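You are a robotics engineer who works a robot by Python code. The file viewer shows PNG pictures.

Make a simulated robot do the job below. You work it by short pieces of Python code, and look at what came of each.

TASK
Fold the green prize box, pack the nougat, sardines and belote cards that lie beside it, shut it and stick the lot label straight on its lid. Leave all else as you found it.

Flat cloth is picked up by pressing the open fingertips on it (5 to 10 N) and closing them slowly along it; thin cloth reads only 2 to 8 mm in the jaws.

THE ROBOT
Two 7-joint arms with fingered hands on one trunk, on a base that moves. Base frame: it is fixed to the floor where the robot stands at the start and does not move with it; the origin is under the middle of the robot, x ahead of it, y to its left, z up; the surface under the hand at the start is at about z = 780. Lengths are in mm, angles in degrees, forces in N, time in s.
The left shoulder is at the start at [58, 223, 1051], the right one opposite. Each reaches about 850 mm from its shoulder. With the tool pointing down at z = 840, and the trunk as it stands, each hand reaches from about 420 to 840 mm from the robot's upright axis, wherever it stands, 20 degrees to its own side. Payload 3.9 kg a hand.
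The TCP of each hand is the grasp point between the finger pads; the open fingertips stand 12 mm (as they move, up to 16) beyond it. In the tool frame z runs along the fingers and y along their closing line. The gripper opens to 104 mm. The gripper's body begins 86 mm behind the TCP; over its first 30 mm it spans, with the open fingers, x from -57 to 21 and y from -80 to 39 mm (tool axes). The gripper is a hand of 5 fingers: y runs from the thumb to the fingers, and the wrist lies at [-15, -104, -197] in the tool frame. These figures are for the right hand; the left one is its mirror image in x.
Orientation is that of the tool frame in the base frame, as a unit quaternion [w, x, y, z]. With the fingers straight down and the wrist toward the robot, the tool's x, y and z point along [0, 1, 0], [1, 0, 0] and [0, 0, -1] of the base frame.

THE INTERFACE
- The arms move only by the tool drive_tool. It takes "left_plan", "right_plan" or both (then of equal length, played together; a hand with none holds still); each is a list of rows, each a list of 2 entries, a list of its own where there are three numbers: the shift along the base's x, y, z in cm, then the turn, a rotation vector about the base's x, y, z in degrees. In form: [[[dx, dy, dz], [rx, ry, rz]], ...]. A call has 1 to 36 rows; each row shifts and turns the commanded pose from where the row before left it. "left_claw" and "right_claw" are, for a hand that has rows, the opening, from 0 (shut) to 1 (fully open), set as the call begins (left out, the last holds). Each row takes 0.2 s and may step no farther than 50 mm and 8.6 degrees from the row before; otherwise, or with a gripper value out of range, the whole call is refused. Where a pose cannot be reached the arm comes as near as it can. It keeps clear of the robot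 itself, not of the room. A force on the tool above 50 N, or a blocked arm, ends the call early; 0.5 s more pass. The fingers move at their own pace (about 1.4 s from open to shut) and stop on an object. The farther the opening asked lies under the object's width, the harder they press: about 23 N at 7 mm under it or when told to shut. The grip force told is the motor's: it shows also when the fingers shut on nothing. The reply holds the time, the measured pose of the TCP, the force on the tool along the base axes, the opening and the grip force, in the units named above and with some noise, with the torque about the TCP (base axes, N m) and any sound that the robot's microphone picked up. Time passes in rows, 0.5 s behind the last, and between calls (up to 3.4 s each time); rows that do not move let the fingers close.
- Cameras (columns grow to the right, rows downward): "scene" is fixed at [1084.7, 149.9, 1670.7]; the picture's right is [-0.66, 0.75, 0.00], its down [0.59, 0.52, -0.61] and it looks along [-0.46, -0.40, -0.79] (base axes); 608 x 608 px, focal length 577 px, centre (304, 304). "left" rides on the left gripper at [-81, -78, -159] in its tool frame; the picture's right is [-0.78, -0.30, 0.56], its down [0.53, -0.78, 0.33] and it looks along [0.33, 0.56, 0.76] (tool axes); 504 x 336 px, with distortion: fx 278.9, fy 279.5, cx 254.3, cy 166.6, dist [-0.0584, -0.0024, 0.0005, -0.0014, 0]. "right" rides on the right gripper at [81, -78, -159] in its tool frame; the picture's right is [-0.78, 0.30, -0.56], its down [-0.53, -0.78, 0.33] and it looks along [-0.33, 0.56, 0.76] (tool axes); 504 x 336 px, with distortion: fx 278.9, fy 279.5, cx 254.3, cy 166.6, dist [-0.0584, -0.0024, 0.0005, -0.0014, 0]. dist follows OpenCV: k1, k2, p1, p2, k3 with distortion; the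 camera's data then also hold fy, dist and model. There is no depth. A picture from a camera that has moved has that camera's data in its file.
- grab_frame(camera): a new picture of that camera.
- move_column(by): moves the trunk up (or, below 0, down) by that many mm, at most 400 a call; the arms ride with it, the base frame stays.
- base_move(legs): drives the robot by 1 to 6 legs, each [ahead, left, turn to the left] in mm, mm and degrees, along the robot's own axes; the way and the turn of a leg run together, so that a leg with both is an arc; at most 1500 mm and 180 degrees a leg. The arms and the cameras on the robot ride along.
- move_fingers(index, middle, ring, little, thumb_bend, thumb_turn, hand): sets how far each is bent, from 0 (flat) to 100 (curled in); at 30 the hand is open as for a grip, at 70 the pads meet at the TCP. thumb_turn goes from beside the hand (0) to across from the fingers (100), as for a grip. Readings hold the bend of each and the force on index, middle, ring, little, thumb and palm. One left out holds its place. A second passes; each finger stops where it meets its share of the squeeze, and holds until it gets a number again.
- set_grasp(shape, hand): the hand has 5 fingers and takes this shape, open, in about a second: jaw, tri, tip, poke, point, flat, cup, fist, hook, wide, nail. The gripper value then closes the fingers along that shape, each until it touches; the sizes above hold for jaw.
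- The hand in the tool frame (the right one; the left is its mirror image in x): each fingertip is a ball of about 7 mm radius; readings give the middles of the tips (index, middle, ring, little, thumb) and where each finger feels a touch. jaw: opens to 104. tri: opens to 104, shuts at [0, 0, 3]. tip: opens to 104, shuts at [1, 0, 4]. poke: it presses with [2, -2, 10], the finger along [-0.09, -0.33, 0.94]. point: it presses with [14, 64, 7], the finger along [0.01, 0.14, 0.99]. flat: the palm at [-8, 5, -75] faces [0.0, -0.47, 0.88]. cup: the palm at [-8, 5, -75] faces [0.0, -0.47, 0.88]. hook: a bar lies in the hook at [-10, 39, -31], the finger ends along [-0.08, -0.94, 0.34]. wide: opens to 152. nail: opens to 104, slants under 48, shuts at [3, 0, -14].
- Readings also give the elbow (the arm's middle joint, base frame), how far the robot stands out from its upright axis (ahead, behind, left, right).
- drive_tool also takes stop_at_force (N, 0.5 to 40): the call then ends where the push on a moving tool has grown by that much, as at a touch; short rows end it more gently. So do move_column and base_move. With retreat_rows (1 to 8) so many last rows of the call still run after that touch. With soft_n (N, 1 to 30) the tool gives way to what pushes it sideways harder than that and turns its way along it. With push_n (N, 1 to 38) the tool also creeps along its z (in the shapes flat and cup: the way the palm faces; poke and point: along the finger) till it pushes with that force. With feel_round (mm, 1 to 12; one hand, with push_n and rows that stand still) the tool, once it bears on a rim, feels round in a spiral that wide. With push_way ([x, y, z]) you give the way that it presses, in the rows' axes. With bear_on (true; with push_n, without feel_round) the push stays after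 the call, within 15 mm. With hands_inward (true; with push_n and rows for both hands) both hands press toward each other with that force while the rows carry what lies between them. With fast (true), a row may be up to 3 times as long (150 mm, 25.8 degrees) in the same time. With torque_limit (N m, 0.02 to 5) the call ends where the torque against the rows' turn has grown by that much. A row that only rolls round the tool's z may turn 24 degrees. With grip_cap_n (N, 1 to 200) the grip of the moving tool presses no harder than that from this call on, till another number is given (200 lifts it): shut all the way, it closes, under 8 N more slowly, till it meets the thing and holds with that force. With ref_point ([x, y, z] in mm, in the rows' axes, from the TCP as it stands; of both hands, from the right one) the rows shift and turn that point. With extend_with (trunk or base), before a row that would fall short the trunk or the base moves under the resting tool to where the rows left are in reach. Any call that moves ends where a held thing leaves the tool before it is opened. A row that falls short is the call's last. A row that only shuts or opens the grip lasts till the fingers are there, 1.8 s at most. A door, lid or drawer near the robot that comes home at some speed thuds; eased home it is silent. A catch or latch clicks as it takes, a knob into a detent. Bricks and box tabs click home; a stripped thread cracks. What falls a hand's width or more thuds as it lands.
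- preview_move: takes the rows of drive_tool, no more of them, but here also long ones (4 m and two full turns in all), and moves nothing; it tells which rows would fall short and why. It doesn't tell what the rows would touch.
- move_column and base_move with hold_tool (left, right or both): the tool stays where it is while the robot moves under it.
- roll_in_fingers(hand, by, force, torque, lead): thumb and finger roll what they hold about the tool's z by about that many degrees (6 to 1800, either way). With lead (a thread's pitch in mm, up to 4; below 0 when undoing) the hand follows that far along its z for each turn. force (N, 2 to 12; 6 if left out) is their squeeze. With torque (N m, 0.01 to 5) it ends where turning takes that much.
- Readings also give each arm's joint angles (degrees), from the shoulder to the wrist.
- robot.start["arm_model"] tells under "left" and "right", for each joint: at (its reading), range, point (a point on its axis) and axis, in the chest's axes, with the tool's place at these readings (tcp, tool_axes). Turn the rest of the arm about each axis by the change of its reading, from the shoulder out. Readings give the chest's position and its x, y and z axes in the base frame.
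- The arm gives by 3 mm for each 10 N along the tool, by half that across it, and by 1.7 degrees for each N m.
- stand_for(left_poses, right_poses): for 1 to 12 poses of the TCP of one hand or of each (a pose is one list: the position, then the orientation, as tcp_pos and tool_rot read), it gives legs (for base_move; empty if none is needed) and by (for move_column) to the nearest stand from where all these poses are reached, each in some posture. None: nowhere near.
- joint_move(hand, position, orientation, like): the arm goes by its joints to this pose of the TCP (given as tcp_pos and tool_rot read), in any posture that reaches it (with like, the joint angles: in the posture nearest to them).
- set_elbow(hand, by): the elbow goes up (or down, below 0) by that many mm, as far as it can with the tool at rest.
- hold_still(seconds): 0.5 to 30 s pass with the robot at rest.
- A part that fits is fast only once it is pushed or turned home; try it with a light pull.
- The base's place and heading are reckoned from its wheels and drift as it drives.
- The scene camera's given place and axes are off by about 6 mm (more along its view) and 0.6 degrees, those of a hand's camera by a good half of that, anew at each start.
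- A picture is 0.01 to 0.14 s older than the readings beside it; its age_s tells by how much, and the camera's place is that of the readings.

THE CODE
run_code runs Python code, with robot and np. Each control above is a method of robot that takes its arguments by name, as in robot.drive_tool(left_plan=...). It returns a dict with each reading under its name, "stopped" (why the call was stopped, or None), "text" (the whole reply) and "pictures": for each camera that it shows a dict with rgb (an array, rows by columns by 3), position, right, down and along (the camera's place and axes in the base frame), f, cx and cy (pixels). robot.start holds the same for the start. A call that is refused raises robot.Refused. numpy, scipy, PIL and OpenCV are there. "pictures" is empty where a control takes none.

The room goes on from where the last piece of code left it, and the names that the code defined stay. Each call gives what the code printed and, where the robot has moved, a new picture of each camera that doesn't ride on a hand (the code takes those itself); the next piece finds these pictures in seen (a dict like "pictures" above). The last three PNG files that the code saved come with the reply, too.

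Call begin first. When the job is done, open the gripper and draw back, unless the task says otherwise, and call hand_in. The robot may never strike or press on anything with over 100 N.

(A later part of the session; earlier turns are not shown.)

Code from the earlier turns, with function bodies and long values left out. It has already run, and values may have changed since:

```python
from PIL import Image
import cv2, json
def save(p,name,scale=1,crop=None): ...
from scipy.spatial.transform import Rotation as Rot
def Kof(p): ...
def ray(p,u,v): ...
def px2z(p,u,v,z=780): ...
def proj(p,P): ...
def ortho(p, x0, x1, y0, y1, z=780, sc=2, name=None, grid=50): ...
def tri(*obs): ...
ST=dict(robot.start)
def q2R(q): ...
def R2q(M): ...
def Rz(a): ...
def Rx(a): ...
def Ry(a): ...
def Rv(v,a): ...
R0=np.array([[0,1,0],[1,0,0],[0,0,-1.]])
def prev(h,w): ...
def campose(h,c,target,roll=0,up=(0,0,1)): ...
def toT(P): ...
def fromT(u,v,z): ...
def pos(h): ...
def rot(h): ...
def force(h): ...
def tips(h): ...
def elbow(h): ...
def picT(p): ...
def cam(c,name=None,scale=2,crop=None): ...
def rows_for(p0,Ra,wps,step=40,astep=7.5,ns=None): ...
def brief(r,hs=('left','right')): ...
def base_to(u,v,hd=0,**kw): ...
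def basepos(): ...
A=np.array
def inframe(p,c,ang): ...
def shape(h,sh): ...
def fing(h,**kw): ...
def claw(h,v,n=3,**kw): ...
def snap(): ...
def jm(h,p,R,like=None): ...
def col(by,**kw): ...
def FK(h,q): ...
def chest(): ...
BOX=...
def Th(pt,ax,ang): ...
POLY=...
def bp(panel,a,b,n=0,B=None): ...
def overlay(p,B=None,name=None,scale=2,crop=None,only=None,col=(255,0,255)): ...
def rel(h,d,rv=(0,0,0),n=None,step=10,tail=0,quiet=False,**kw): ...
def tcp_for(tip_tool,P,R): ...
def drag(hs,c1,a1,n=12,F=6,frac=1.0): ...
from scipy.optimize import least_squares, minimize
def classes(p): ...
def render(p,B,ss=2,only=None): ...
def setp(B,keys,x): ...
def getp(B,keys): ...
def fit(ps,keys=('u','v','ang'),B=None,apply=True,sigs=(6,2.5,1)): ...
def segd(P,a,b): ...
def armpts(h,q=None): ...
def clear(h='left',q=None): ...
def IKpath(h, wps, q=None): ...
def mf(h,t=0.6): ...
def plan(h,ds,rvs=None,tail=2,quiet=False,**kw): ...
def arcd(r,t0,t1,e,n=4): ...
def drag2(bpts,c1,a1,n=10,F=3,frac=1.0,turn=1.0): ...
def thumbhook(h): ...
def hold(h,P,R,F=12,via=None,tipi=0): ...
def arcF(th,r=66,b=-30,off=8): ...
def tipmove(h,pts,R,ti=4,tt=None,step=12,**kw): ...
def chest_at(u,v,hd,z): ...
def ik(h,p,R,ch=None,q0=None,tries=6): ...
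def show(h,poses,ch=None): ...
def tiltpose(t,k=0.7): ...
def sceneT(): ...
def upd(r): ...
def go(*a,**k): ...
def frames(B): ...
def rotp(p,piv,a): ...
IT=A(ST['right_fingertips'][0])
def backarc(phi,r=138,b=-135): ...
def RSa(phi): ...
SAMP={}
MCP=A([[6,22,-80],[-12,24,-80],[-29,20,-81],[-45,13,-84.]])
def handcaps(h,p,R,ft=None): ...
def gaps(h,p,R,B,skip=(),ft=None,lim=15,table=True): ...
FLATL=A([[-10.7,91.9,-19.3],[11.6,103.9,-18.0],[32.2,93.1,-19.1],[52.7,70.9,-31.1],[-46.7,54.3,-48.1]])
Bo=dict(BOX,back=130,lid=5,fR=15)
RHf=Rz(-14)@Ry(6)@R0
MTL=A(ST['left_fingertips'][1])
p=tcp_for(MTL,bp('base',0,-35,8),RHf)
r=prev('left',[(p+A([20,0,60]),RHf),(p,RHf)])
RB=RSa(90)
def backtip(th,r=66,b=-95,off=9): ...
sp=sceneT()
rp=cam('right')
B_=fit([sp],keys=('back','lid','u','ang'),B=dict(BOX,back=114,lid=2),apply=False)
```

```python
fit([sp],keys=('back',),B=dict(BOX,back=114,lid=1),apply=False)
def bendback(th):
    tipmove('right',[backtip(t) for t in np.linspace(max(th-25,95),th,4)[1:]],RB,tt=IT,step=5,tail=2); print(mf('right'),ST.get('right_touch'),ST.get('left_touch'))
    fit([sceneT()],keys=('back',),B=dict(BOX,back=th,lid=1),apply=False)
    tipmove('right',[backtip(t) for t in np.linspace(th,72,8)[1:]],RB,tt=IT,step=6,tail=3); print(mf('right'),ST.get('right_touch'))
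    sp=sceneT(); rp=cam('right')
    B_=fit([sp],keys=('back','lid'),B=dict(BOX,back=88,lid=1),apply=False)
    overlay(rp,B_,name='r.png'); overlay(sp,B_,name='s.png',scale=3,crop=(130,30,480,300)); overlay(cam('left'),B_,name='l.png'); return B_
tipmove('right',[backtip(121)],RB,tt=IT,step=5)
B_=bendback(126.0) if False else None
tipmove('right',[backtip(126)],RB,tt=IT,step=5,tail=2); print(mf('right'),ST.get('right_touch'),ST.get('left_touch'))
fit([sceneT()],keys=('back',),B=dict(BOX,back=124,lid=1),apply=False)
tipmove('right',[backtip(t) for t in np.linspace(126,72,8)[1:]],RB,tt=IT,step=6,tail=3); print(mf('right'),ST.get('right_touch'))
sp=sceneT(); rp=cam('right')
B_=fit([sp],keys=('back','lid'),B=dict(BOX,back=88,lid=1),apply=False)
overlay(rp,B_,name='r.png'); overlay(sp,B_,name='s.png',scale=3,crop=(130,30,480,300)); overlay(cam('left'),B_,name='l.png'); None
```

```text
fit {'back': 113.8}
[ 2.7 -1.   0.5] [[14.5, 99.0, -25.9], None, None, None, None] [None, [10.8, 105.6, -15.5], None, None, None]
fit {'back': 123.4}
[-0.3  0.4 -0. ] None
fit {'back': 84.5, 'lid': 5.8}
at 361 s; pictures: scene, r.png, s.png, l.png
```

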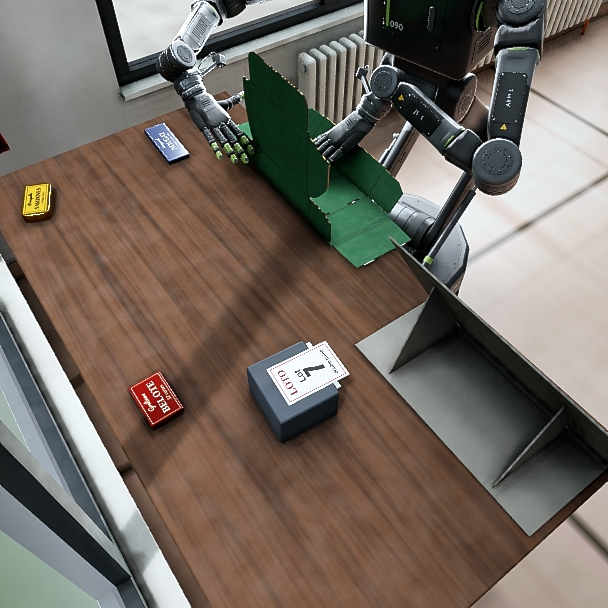

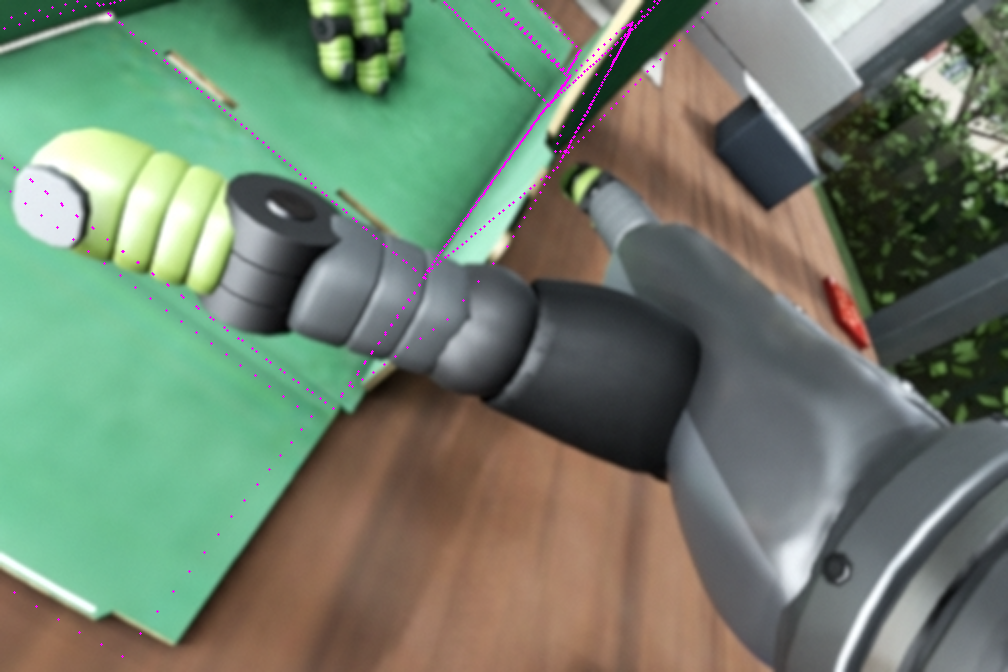

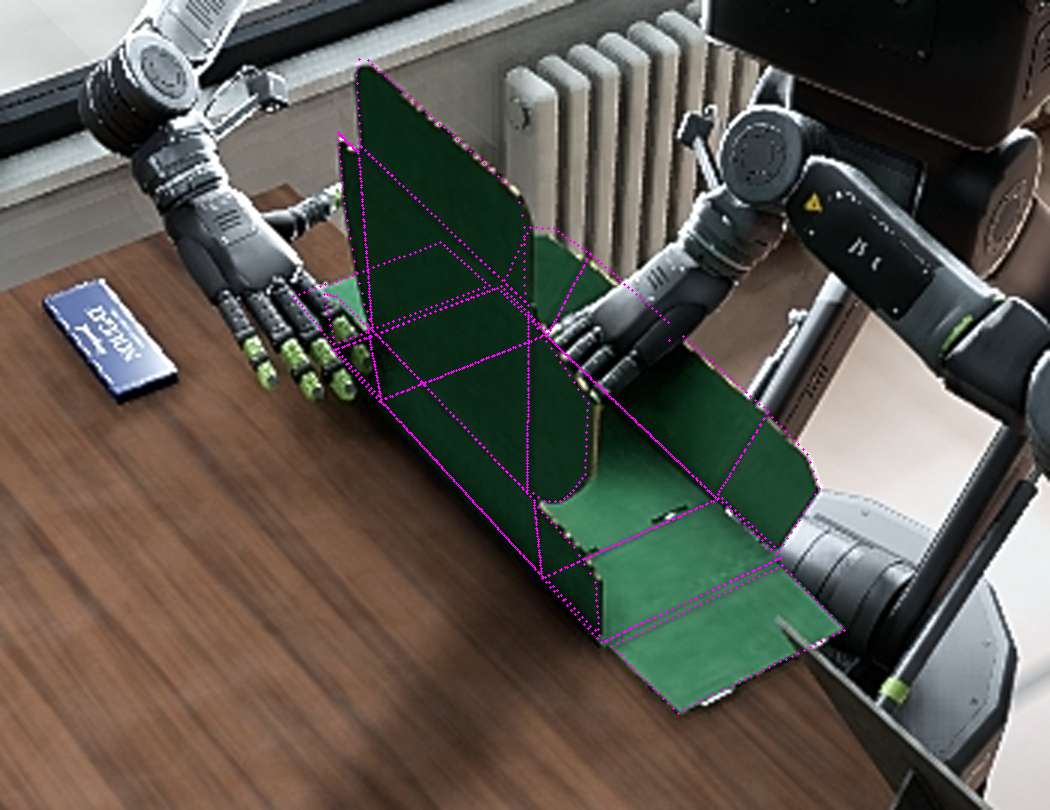

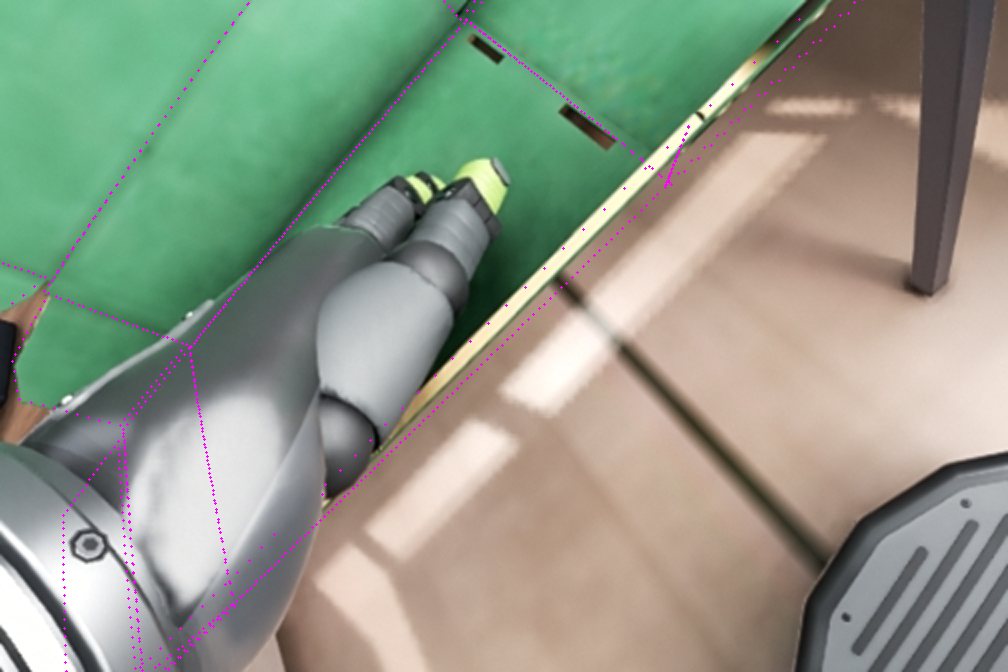

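```python
tipmove('right',[backtip(t) for t in (85,95,105,112,118,124,130)],RB,tt=IT,step=6,tail=2); print(mf('right'),ST.get('right_touch'),ST.get('left_touch'))
fit([sceneT()],keys=('back',),B=dict(BOX,back=128,lid=1),apply=False)
tipmove('right',[backtip(t) for t in np.linspace(130,72,8)[1:]],RB,tt=IT,step=6,tail=3); print(mf('right'),ST.get('right_touch'))
go(right=[(pos('right')+A([20,-60,40]),None),(pos('right')+A([0,-90,110]),Rz(70)@Ry(-5)@R0)],step=25,quiet=True)
shape('right','flat')
sp=sceneT(); rp=cam('right')
B_=fit([sp,rp],keys=('u','v','ang','back','lid','front'),B=dict(BOX,back=88,lid=1),apply=False)
overlay(rp,B_,name='r.png'); overlay(sp,B_,name='s.png',scale=3,crop=(130,30,480,300)); None
```

```text
off target right [ 2.7 -1.4  0.3] 0.4
[ 2.9 -0.7  0.8] [[14.9, 99.2, -25.2], None, None, None, None] [None, [10.4, 105.9, -16.2], None, None, None]
fit {'back': 126.1}
  off target right [-2.   2.1 -2.3] 0.1
[ 0.1 -0.2  0. ] None
fit {'u': 399.9, 'v': -453.3, 'ang': -1.8, 'back': 97.6, 'lid': -0.9, 'front': 60.0}
at 372 s; pictures: scene, r.png, s.png
```

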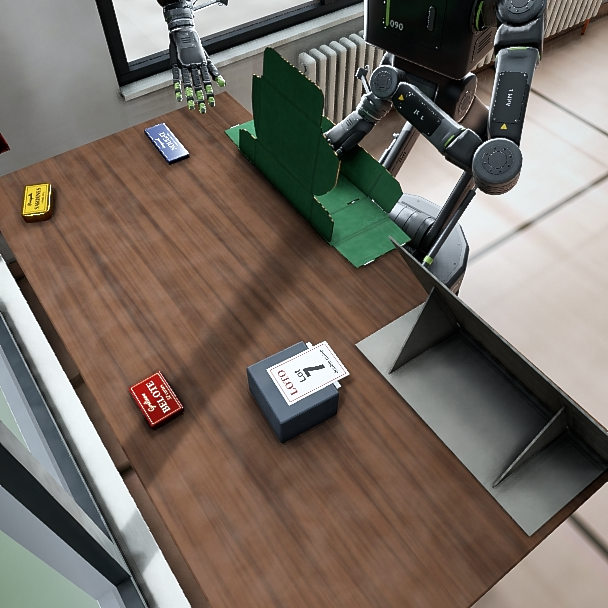

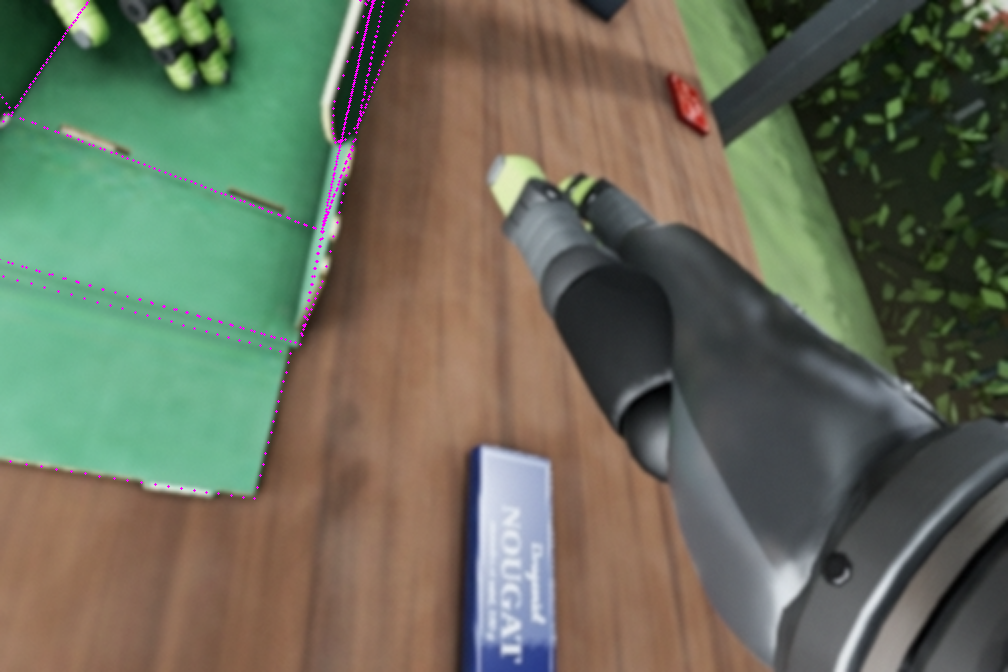

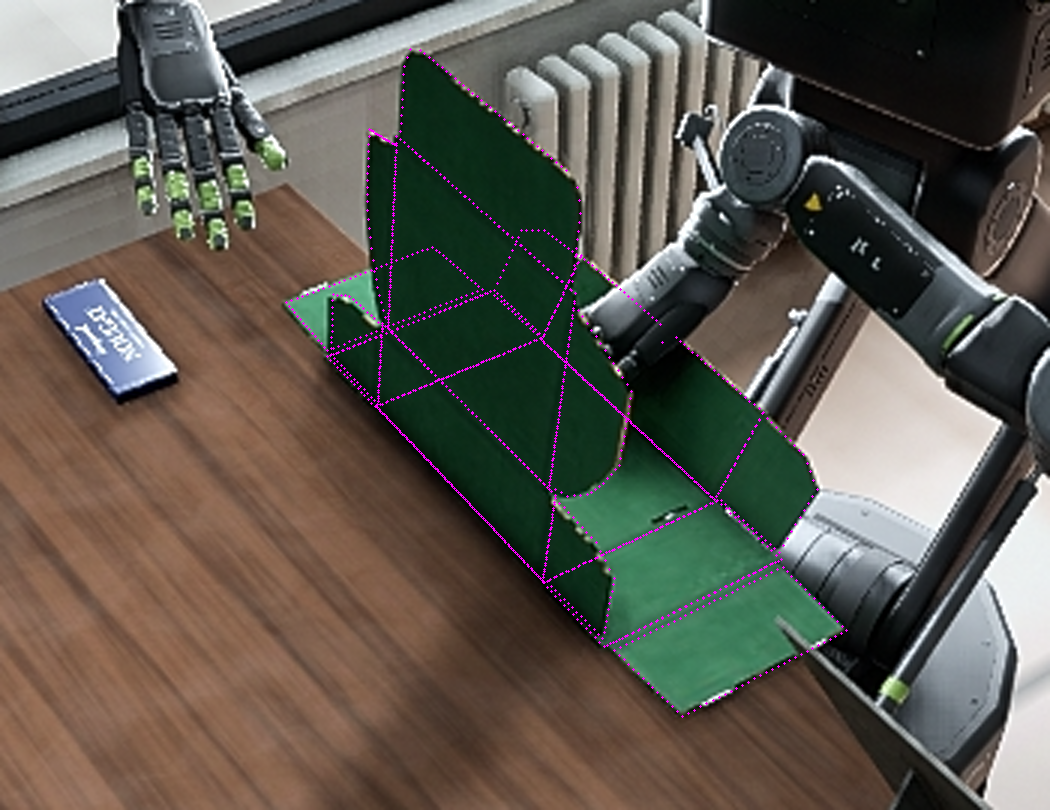

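```python
BOX.update(B_)
for i in range(3):
    upd(robot.hold_still(seconds=4)); sp=sceneT(); rp=cam('right')
    B_=fit([sp,rp],keys=('back','lid','front'),apply=False,sigs=(2.5,1))
overlay(cam('left'),B_,name='l.png'); None
```

```text
fit {'back': 97.7, 'lid': -1.2, 'front': 58.4}
fit {'back': 97.9, 'lid': -1.4, 'front': 57.1}
fit {'back': 97.7, 'lid': -1.2, 'front': 58.7}
at 384 s; pictures: scene, l.png
```

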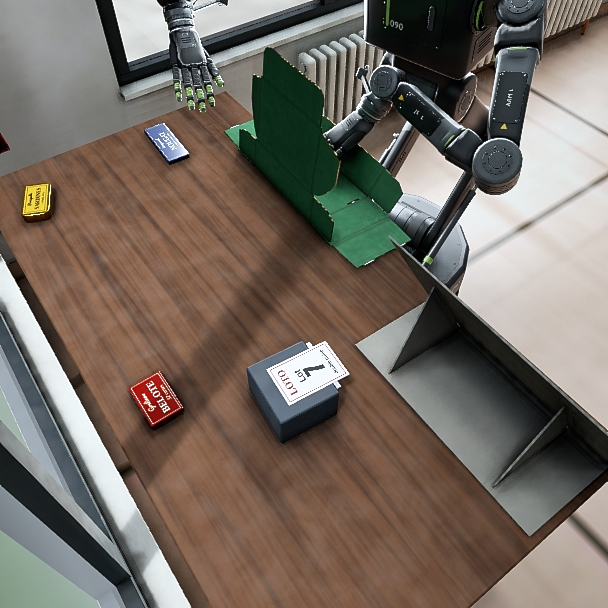

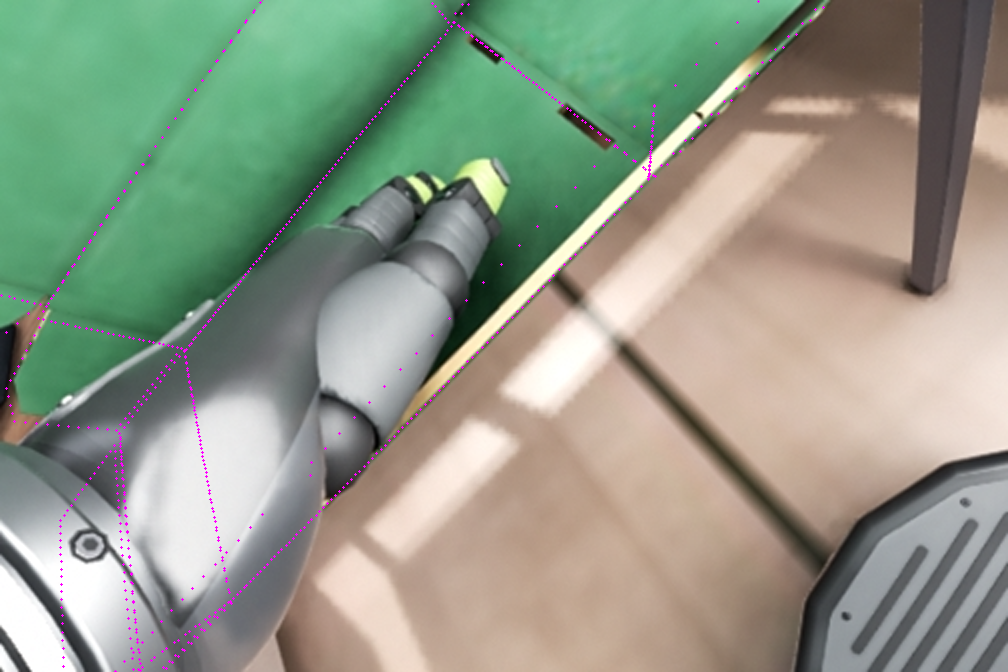

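```python
BOX.update(c=[397.5,-455],ang=-2.2,back=96,lid=0,front=59)
shape('right','point'); PT=A(ST['right_fingertips'][0]); print(PT)
RU=Rz(52)@Ry(-40)@R0
def lidfront(th,off=8): return bp('lid',265,-75,off,dict(BOX,back=th))
p=tcp_for(PT,lidfront(96,30),RU); print(gaps('right',p,RU,BOX),gaps('right',tcp_for(PT,lidfront(70),RU),RU,dict(BOX,back=70)))
w=[(A([400,-760,960.]),Rz(60)@Ry(-25)@R0),(p+A([-25,-60,0]),RU),(p,RU)]
for q,M in w: print(gaps('right',q,M,BOX))
r=prev('right',w); print(elbow('left'),armpts('left')[2],cam('left')['position'],p+RU@A([81,-78,-159]))
```

```text
[13.8 63.6 -1.4]
[('fR', 'f3a', -1)] [('lid', 'f0b', 1), ('fR', 'f2a', -9)]
[]
[]
[('fR', 'f3a', -1)]
right hand would fall short: row 2, 3 (row 2: joint 4 at its end (1 is at the shoulder); short by 27.0 mm and 4.0 degrees; another posture of the arm reaches the last pose; with extend_with the robot looks for a place from which the rows are in reach)
right fingertips at the last pose, as now bent (base frame): [[292.0, -615.0, 961.0], [237.0, -689.0, 956.0], [243.0, -704.0, 956.0], [248.0, -714.0, 960.0], [258.0, -637.0, 960.0]]
[ 154.5 -143.1  914.7] [ 196.7 -436.   970.9] [ 199.3 -538.5  929.8] [ 242.2 -655.   992.6]
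at 385 s; pictures: scene
```

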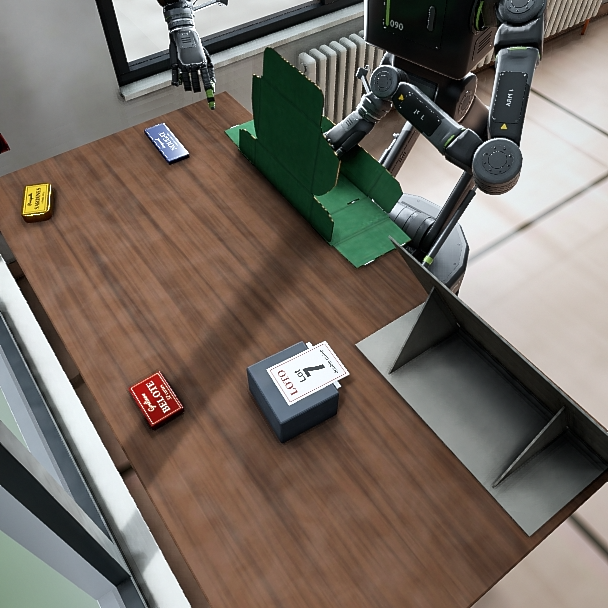

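```python
shape('right','jaw'); claw('right',0.45,4)
def Rtool(z,y):
    z=A(z,float); z/=np.linalg.norm(z); y=A(y,float); y-=z*(y@z); y/=np.linalg.norm(y); return np.c_[np.cross(y,z),y,z]
RK=Rz(BOX['ang']+8)@Rtool([0,1,-0.35],[1,0,0])
pk=bp('fR',240,-163); print(pk)
w=[(pk-RK[:,2]*90,RK)]
IKpath('right',w); r=prev('right',w+[(pk,RK),(pk+A([70,10,-10]),RK)])
print(gaps('right',w[0][0],RK,BOX))
```

```text
[ 439.7 -617.9  939.7]
right q [ 74.  97. -85. 122. 164. -16. -16.] err 39 elbow [  131. -1078.  1106.] board 677
every row is in reach
right fingertips at the last pose, as now bent (base frame): [[387.0, -708.0, 932.0], [386.0, -714.0, 916.0], [386.0, -722.0, 902.0], [386.0, -739.0, 892.0], [326.0, -704.0, 927.0]]
[]
at 388 s; pictures: scene
```

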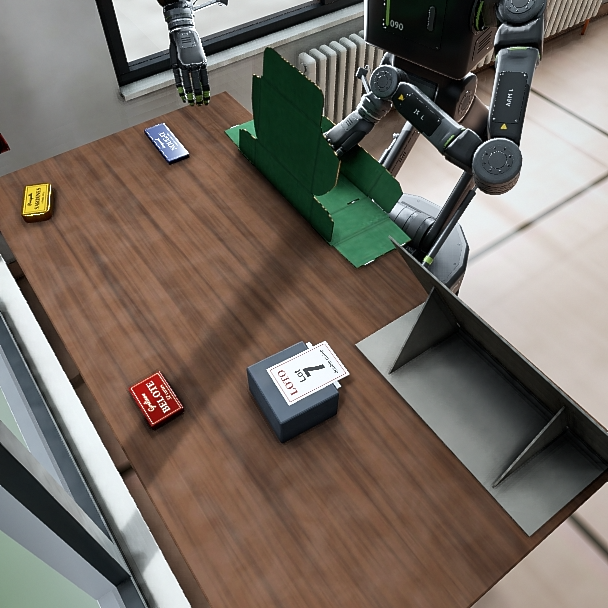

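```python
RK=Rz(-8)@Rtool([0,1,-0.35],[1,0,0])
w=[(pk-RK[:,2]*110+A([20,0,10]),Rz(30)@Rtool([0,1,-0.9],[1,0,0])),(pk-RK[:,2]*70,RK)]
r=prev('right',w)
if 'every row' in r['text']:
    go(right=w,step=25,tail=1); print(ST['right_joint angles'])
    sp=sceneT(); rp=cam('right')
    B_=fit([sp,rp],keys=('back','lid','fR','fL','eBR'),apply=False,sigs=(2.5,1))
    overlay(rp,B_,name='r.png'); overlay(sp,B_,name='s.png',scale=3,crop=(130,30,480,300))
```

```text
every row is in reach
right fingertips at the last pose, as now bent (base frame): [[292.0, -771.0, 965.0], [290.0, -776.0, 949.0], [288.0, -784.0, 935.0], [284.0, -801.0, 925.0], [234.0, -752.0, 960.0]]
right p [ 431.4 -685.6  960.7] F [ 0.5  0.  -0.3] op 46.7 ff [0.0, 0.0, 0.1, 0.0, 0.0, 0.0] elb [  127. -1078.  1126.]
  off target right [ 0.9 -2.3 -2.1] 0.5
[57.8, 99.5, -76.3, 136.6, 142.7, 12.2, 15.3]
fit {'back': 94.0, 'lid': 2.5, 'fR': 12.7, 'fL': 2.5, 'eBR': -14.8}
at 392 s; pictures: scene, r.png, s.png
```

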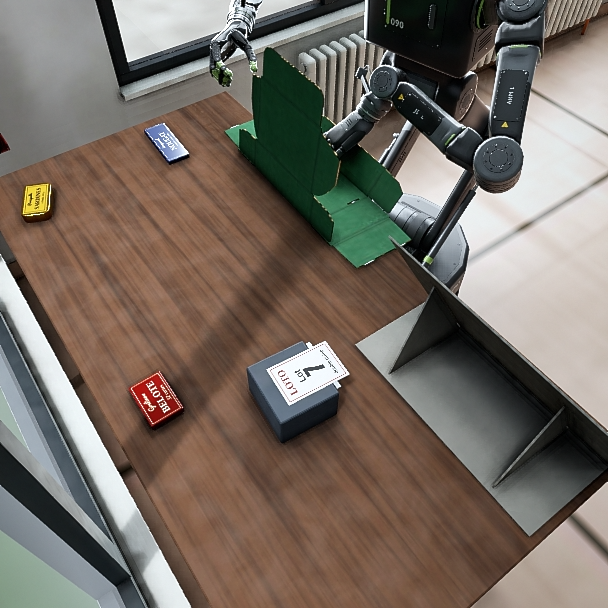

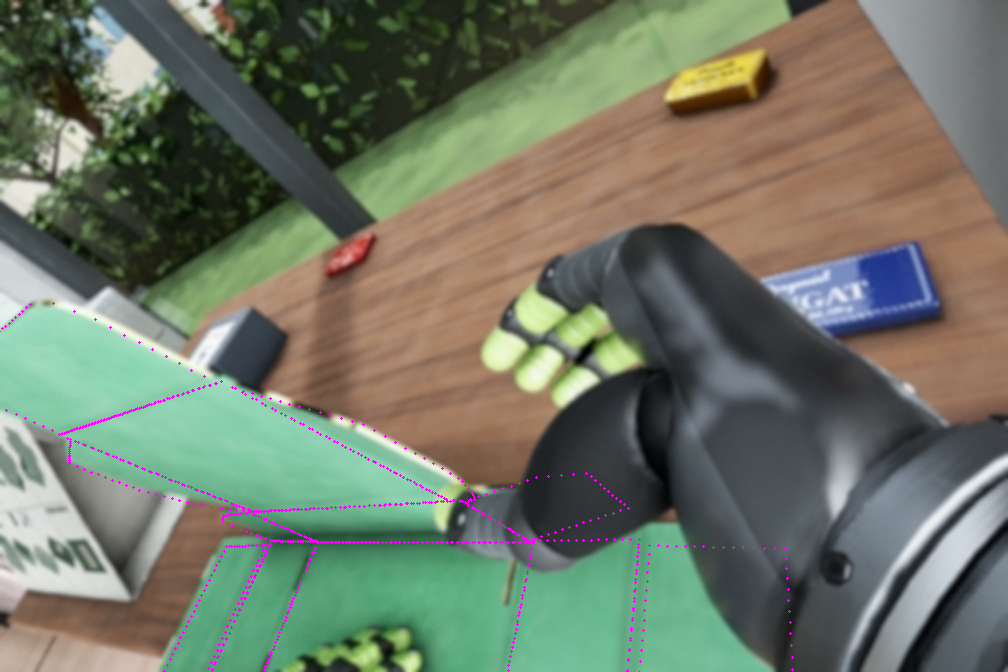

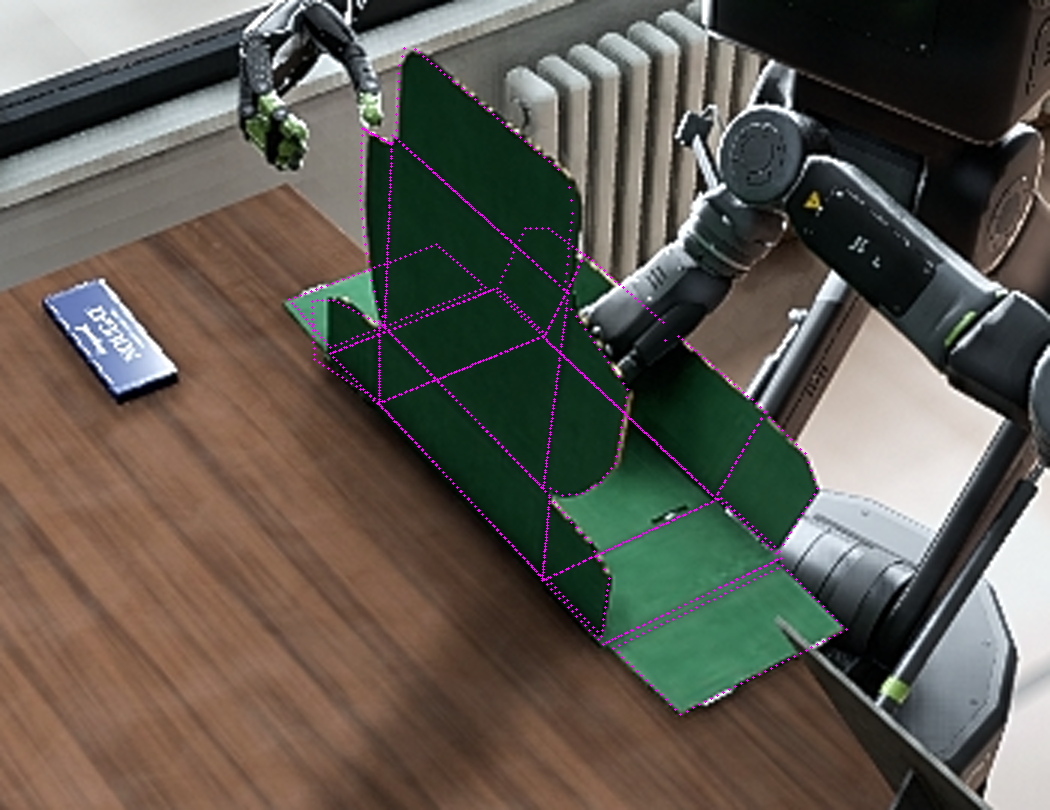

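```python
def grabv(h):
    r=upd(robot.hold_still(seconds=0.6)); p=cam(h); return p
go(right=(A([470,-760,990.]),Rz(30)@Rtool([0,1,-1.2],[1,0,0])),step=30,quiet=True)
go(right=(A([520,-760,980.]),Rz(20)@R0),step=30,quiet=True)
shape('right','flat')
VR=[]
for p,yaw,pit,rol in [((520,-760,980),20,0,0),((540,-820,930),0,-10,0),((560,-760,880),-20,0,0),((600,-800,900),10,-25,10),((620,-740,930),-10,-20,-20),((560,-850,960),45,-10,-10),((540,-830,880),60,0,10),((480,-850,900),35,-20,15),((480,-760,900),0,10,0),((500,-780,980),-25,-10,-15)]:
    M=Rz(yaw)@Ry(pit)@Rx(rol)@R0; g=gaps('right',A(p,float),M,BOX,lim=25)
    if g: print('skip',p,g); continue
    go(right=(A(p,float),M),step=30,quiet=True); VR.append(grabv('right'))
Image.fromarray(np.vstack([np.hstack([v['rgb'] for v in (VR+VR)[i:i+3]]) for i in (0,3,6)])).save('a.png'); print(len(VR))
```

```text
off target right [ 1.9  1.2 -2.1] 0.5
10
at 420 s; pictures: scene, a.png
```

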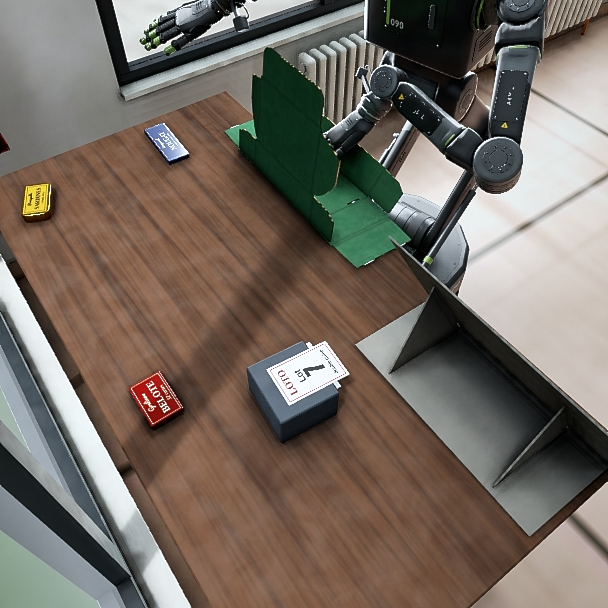

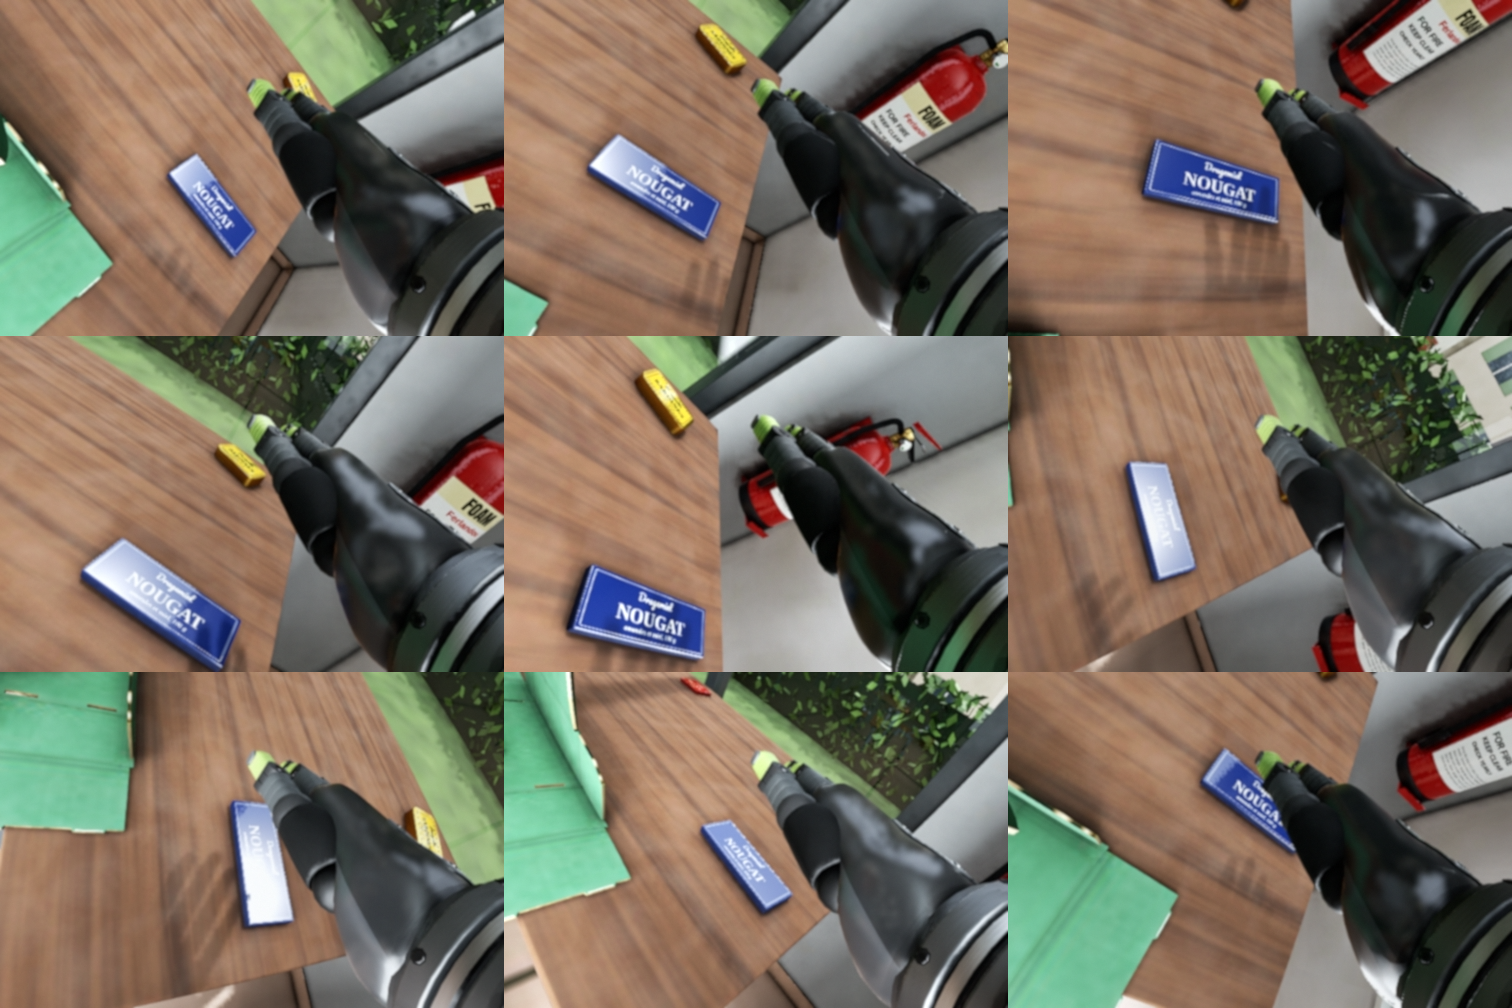

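```python
def calib(V,h):
    mask=np.full((336,504),255,np.uint8)
    poly=A([[238,70],[275,70],[345,105],[504,190],[504,336],[335,336],[300,250],[262,170]]) if h=='right' else A([[262,70],[225,75],[150,105],[0,210],[0,336],[175,336],[215,230],[245,160]])
    cv2.fillPoly(mask,[np.int32(poly)],0)
    sift=cv2.SIFT_create(contrastThreshold=0.008,edgeThreshold=15,enable_precise_upscale=True); K=[]
    for v in V:
        g=cv2.cvtColor(v['rgb'],cv2.COLOR_RGB2GRAY); kp,de=sift.detectAndCompute(g,mask)
        uv=A([k.pt for k in kp]); n=cv2.undistortPoints(uv.reshape(-1,1,2),Kof(v),A(v['dist'],float)).reshape(-1,2)
        n=np.c_[n,np.ones(len(n))]; K.append((n/np.linalg.norm(n,axis=1)[:,None],de))
    Cs=[A([v['right'],v['down'],v['along']]).T for v in V]; Os=[A(v['position']) for v in V]
    bf=cv2.BFMatcher(); M=[]
    for i in range(len(V)):
        for j in range(i+1,len(V)):
            ms=[m for m,n in bf.knnMatch(K[i][1],K[j][1],k=2) if m.distance<0.75*n.distance]
            if not ms: continue
            a=K[i][0][[m.queryIdx for m in ms]]; b=K[j][0][[m.trainIdx for m in ms]]
            M.append([i,j,a,b])
    def epi(x,i,j,a,b):
        o=[];d=[]
        for k,r_ in ((i,a),(j,b)):
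            e=x[6+6*k:12+6*k]; C=Cs[k]@Rot.from_rotvec((x[3:6]+e[3:])/1000).as_matrix(); o.append(Os[k]+Cs[k]@(x[:3]+e[:3])); d.append(r_@C.T)
        t=o[1]-o[0]; t/=np.linalg.norm(t); n0=np.cross(t,d[0]); n1=np.cross(t,d[1])
        return 279*np.sum(n0*d[1],1)/np.sqrt((n0**2).sum(1)+(n1**2).sum(1))
    x=np.zeros(6+6*len(V))
    for m in M:
        ok=abs(epi(x,*m))<6; m[2]=m[2][ok]; m[3]=m[3][ok]
    M=[m for m in M if len(m[2])]; print('matches',sum(len(m[2]) for m in M),'median',np.median(abs(np.concatenate([epi(x,*m) for m in M]))))
    pri=np.r_[[4]*3,[8]*3,np.tile([0.7]*3+[2.0]*3,len(V))]
    def f(x):
        e=np.concatenate([epi(x,*m) for m in M])/0.6
        return np.r_[np.sign(e)*np.sqrt(np.log1p(e**2)),x/pri]
    s_=least_squares(f,x,x_scale=pri,max_nfev=40); x=s_.x
    cov=np.linalg.inv(s_.jac.T@s_.jac)
    print('mount',x[:6],'sd',np.sqrt(np.diag(cov))[:6],'median',np.median(abs(np.concatenate([epi(x,*m) for m in M]))),'per view sd',x[6:].reshape(-1,6).std(0))
    return x[:6]
xr=calib(VR,'right')
```

```text
matches 3648 median 1.2760572299597583
mount [ 3.3  2.5 -8.3 -3.1  4.6  3.9] sd [0.8 0.8 1.  1.9 1.8 1.9] median 0.16596406863312313 per view sd [0.4 0.5 0.4 1.2 0.8 1. ]
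at 420 s; pictures: none, as the robot has not moved
```

```python
CORR={'right':xr}
def corr(p,x):
    q=dict(p); C=A([p['right'],p['down'],p['along']]).T; q['position']=A(p['position'])+C@x[:3]
    C=C@Rot.from_rotvec(x[3:6]/1000).as_matrix(); q['right'],q['down'],q['along']=C.T; return q
def cam(c,name=None,scale=2,crop=None):
    p=picT(robot.grab_frame(camera=c)['pictures'][c])
    if c in CORR: p=corr(p,CORR[c])
    if name: save(p,name,scale,crop)
    return p
VRc=[corr(v,xr) for v in VR]
B_=fit([VRc[0],VRc[6],VRc[7],VRc[8],corr(rp,xr)],keys=('u','v','ang','back','lid','fR'),B=dict(BOX,back=96),apply=False,sigs=(2.5,1))
overlay(corr(rp,xr),B_,name='r.png'); overlay(VRc[6],B_,name='a.png'); overlay(VRc[7],B_,name='b.png'); None
```

```text
fit {'u': 399.1, 'v': -456.4, 'ang': -1.2, 'back': 96.4, 'lid': 0.6, 'fR': 16.6}
at 420 s; pictures: r.png, a.png, b.png
```

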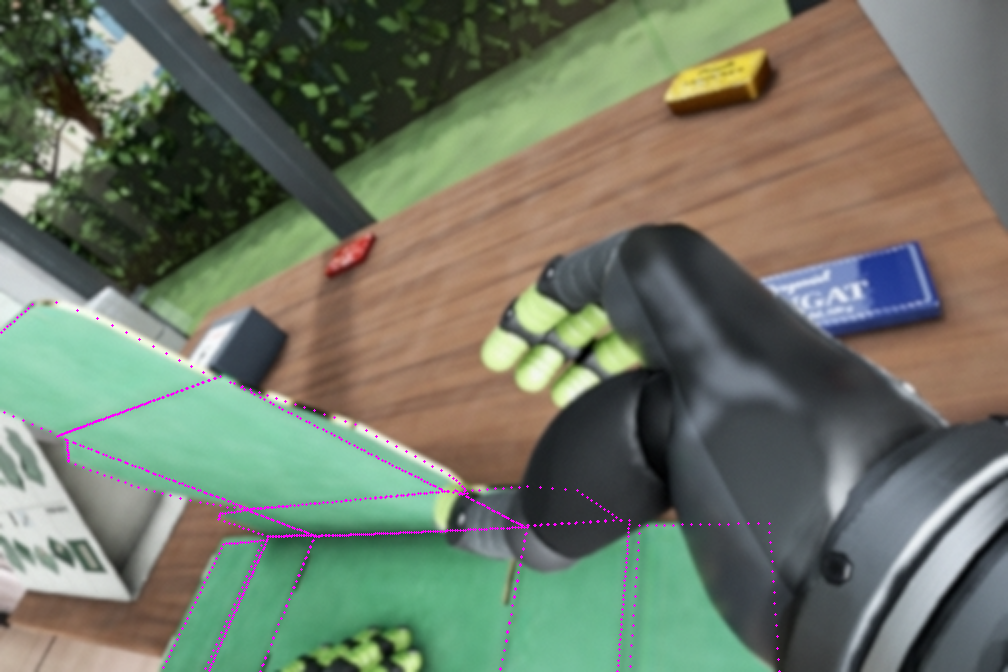

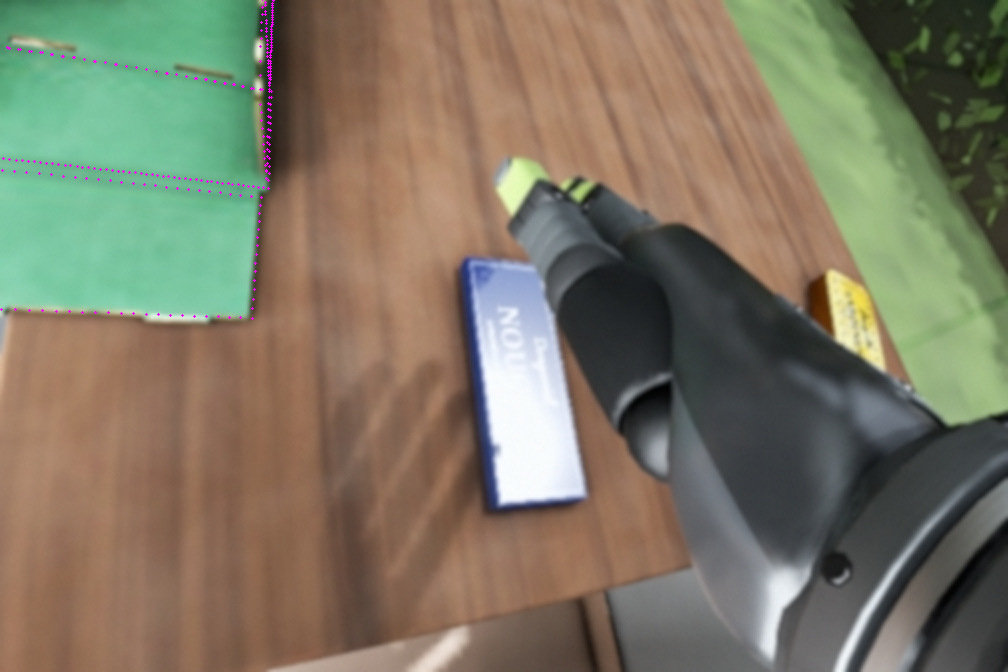

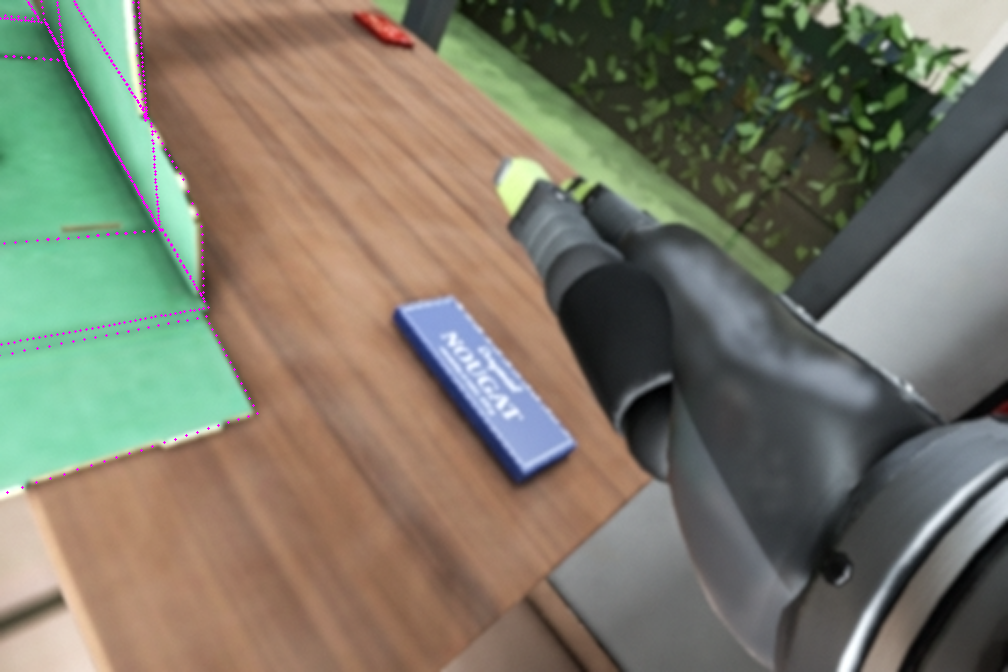

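```python
BOX.update(B_); BOX.update(front=59,fL=2)
SX=np.zeros(4)
def sceneX(p,x):
    q=dict(p); c=A([400,-450,780.]); M=Rz(x[3]); q['position']=c+M@(A(p['position'])-c)+x[:3]
    for k in ('right','down','along'): q[k]=M@A(p[k])
    return q
def sceneT(): return sceneX(cam('scene'),SX)
def alignscene(freez=False):
    global SX
    p=cam('scene'); g,w_=classes(p)
    for sg in (2.5,1):
        def res(x):
            m=render(sceneX(p,x),BOX); return cv2.GaussianBlur(((m-1)*g+m*w_).astype(np.float32),(0,0),sg).ravel()
        D=np.diag([1,1,0 if freez else 1,0.3])
        def jac(x): return A([(res(x+d)-res(x-d))/(2*max(d.max(),1e-6)) for d in D]).T
        SX=least_squares(res,SX,jac,max_nfev=12).x
    print('scene corr',SX)
SX=A([2,3.5,0,0.]); alignscene()
shape('right','jaw'); claw('right',0.45,4)
pk=bp('fR',243,-164); RK=Rz(-10)@Rtool([0,1,-0.5],[1,0,0])
w=[(pk-RK[:,2]*110+A([20,0,10]),Rz(25)@Rtool([0,1,-1.0],[1,0,0])),(pk-RK[:,2]*60,RK),(pk,RK)]
r=prev('right',w)
if 'every row' in r['text']:
    go(right=w,step=20,tail=1); print(ST['right_joint angles'])
    brief(claw('right',0,8,grip_cap_n=15),['right'])
    overlay(cam('right'),name='r.png'); overlay(sceneT(),name='s.png',scale=3,crop=(130,30,480,300))
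```

```text
scene corr [1.  1.5 0.6 0.2]
every row is in reach
right fingertips at the last pose, as now bent (base frame): [[315.0, -711.0, 947.0], [312.0, -718.0, 932.0], [308.0, -729.0, 919.0], [303.0, -747.0, 911.0], [257.0, -691.0, 942.0]]
right p [ 438.8 -620.9  944.1] F [-0.7 -0.3 -0.9] op 46.4 ff [0.0, 0.1, 0.0, 0.0, 0.0, 0.0] elb [  200. -1061.  1091.]
  off target right [-1.1 -1.9  2.2] 0.3
[95.5, 84.6, -109.0, 140.5, 4.6, -32.3, 152.8]
right p [ 439.1 -620.8  943.9] F [ 1.  -0.9 -0.5] op 0.3 ff [10.1, 3.2, 2.4, 0.1, 15.0, 0.0] elb [  197. -1057.  1088.]
  >> right_touch: [[7.5, -1.2, 5.3], [-10.8, -0.8, 5.2], [-25.4, -0.8, 1.9], -, [1.4, -4.2, 2.1]]
at 431 s; pictures: scene, r.png, s.png
```

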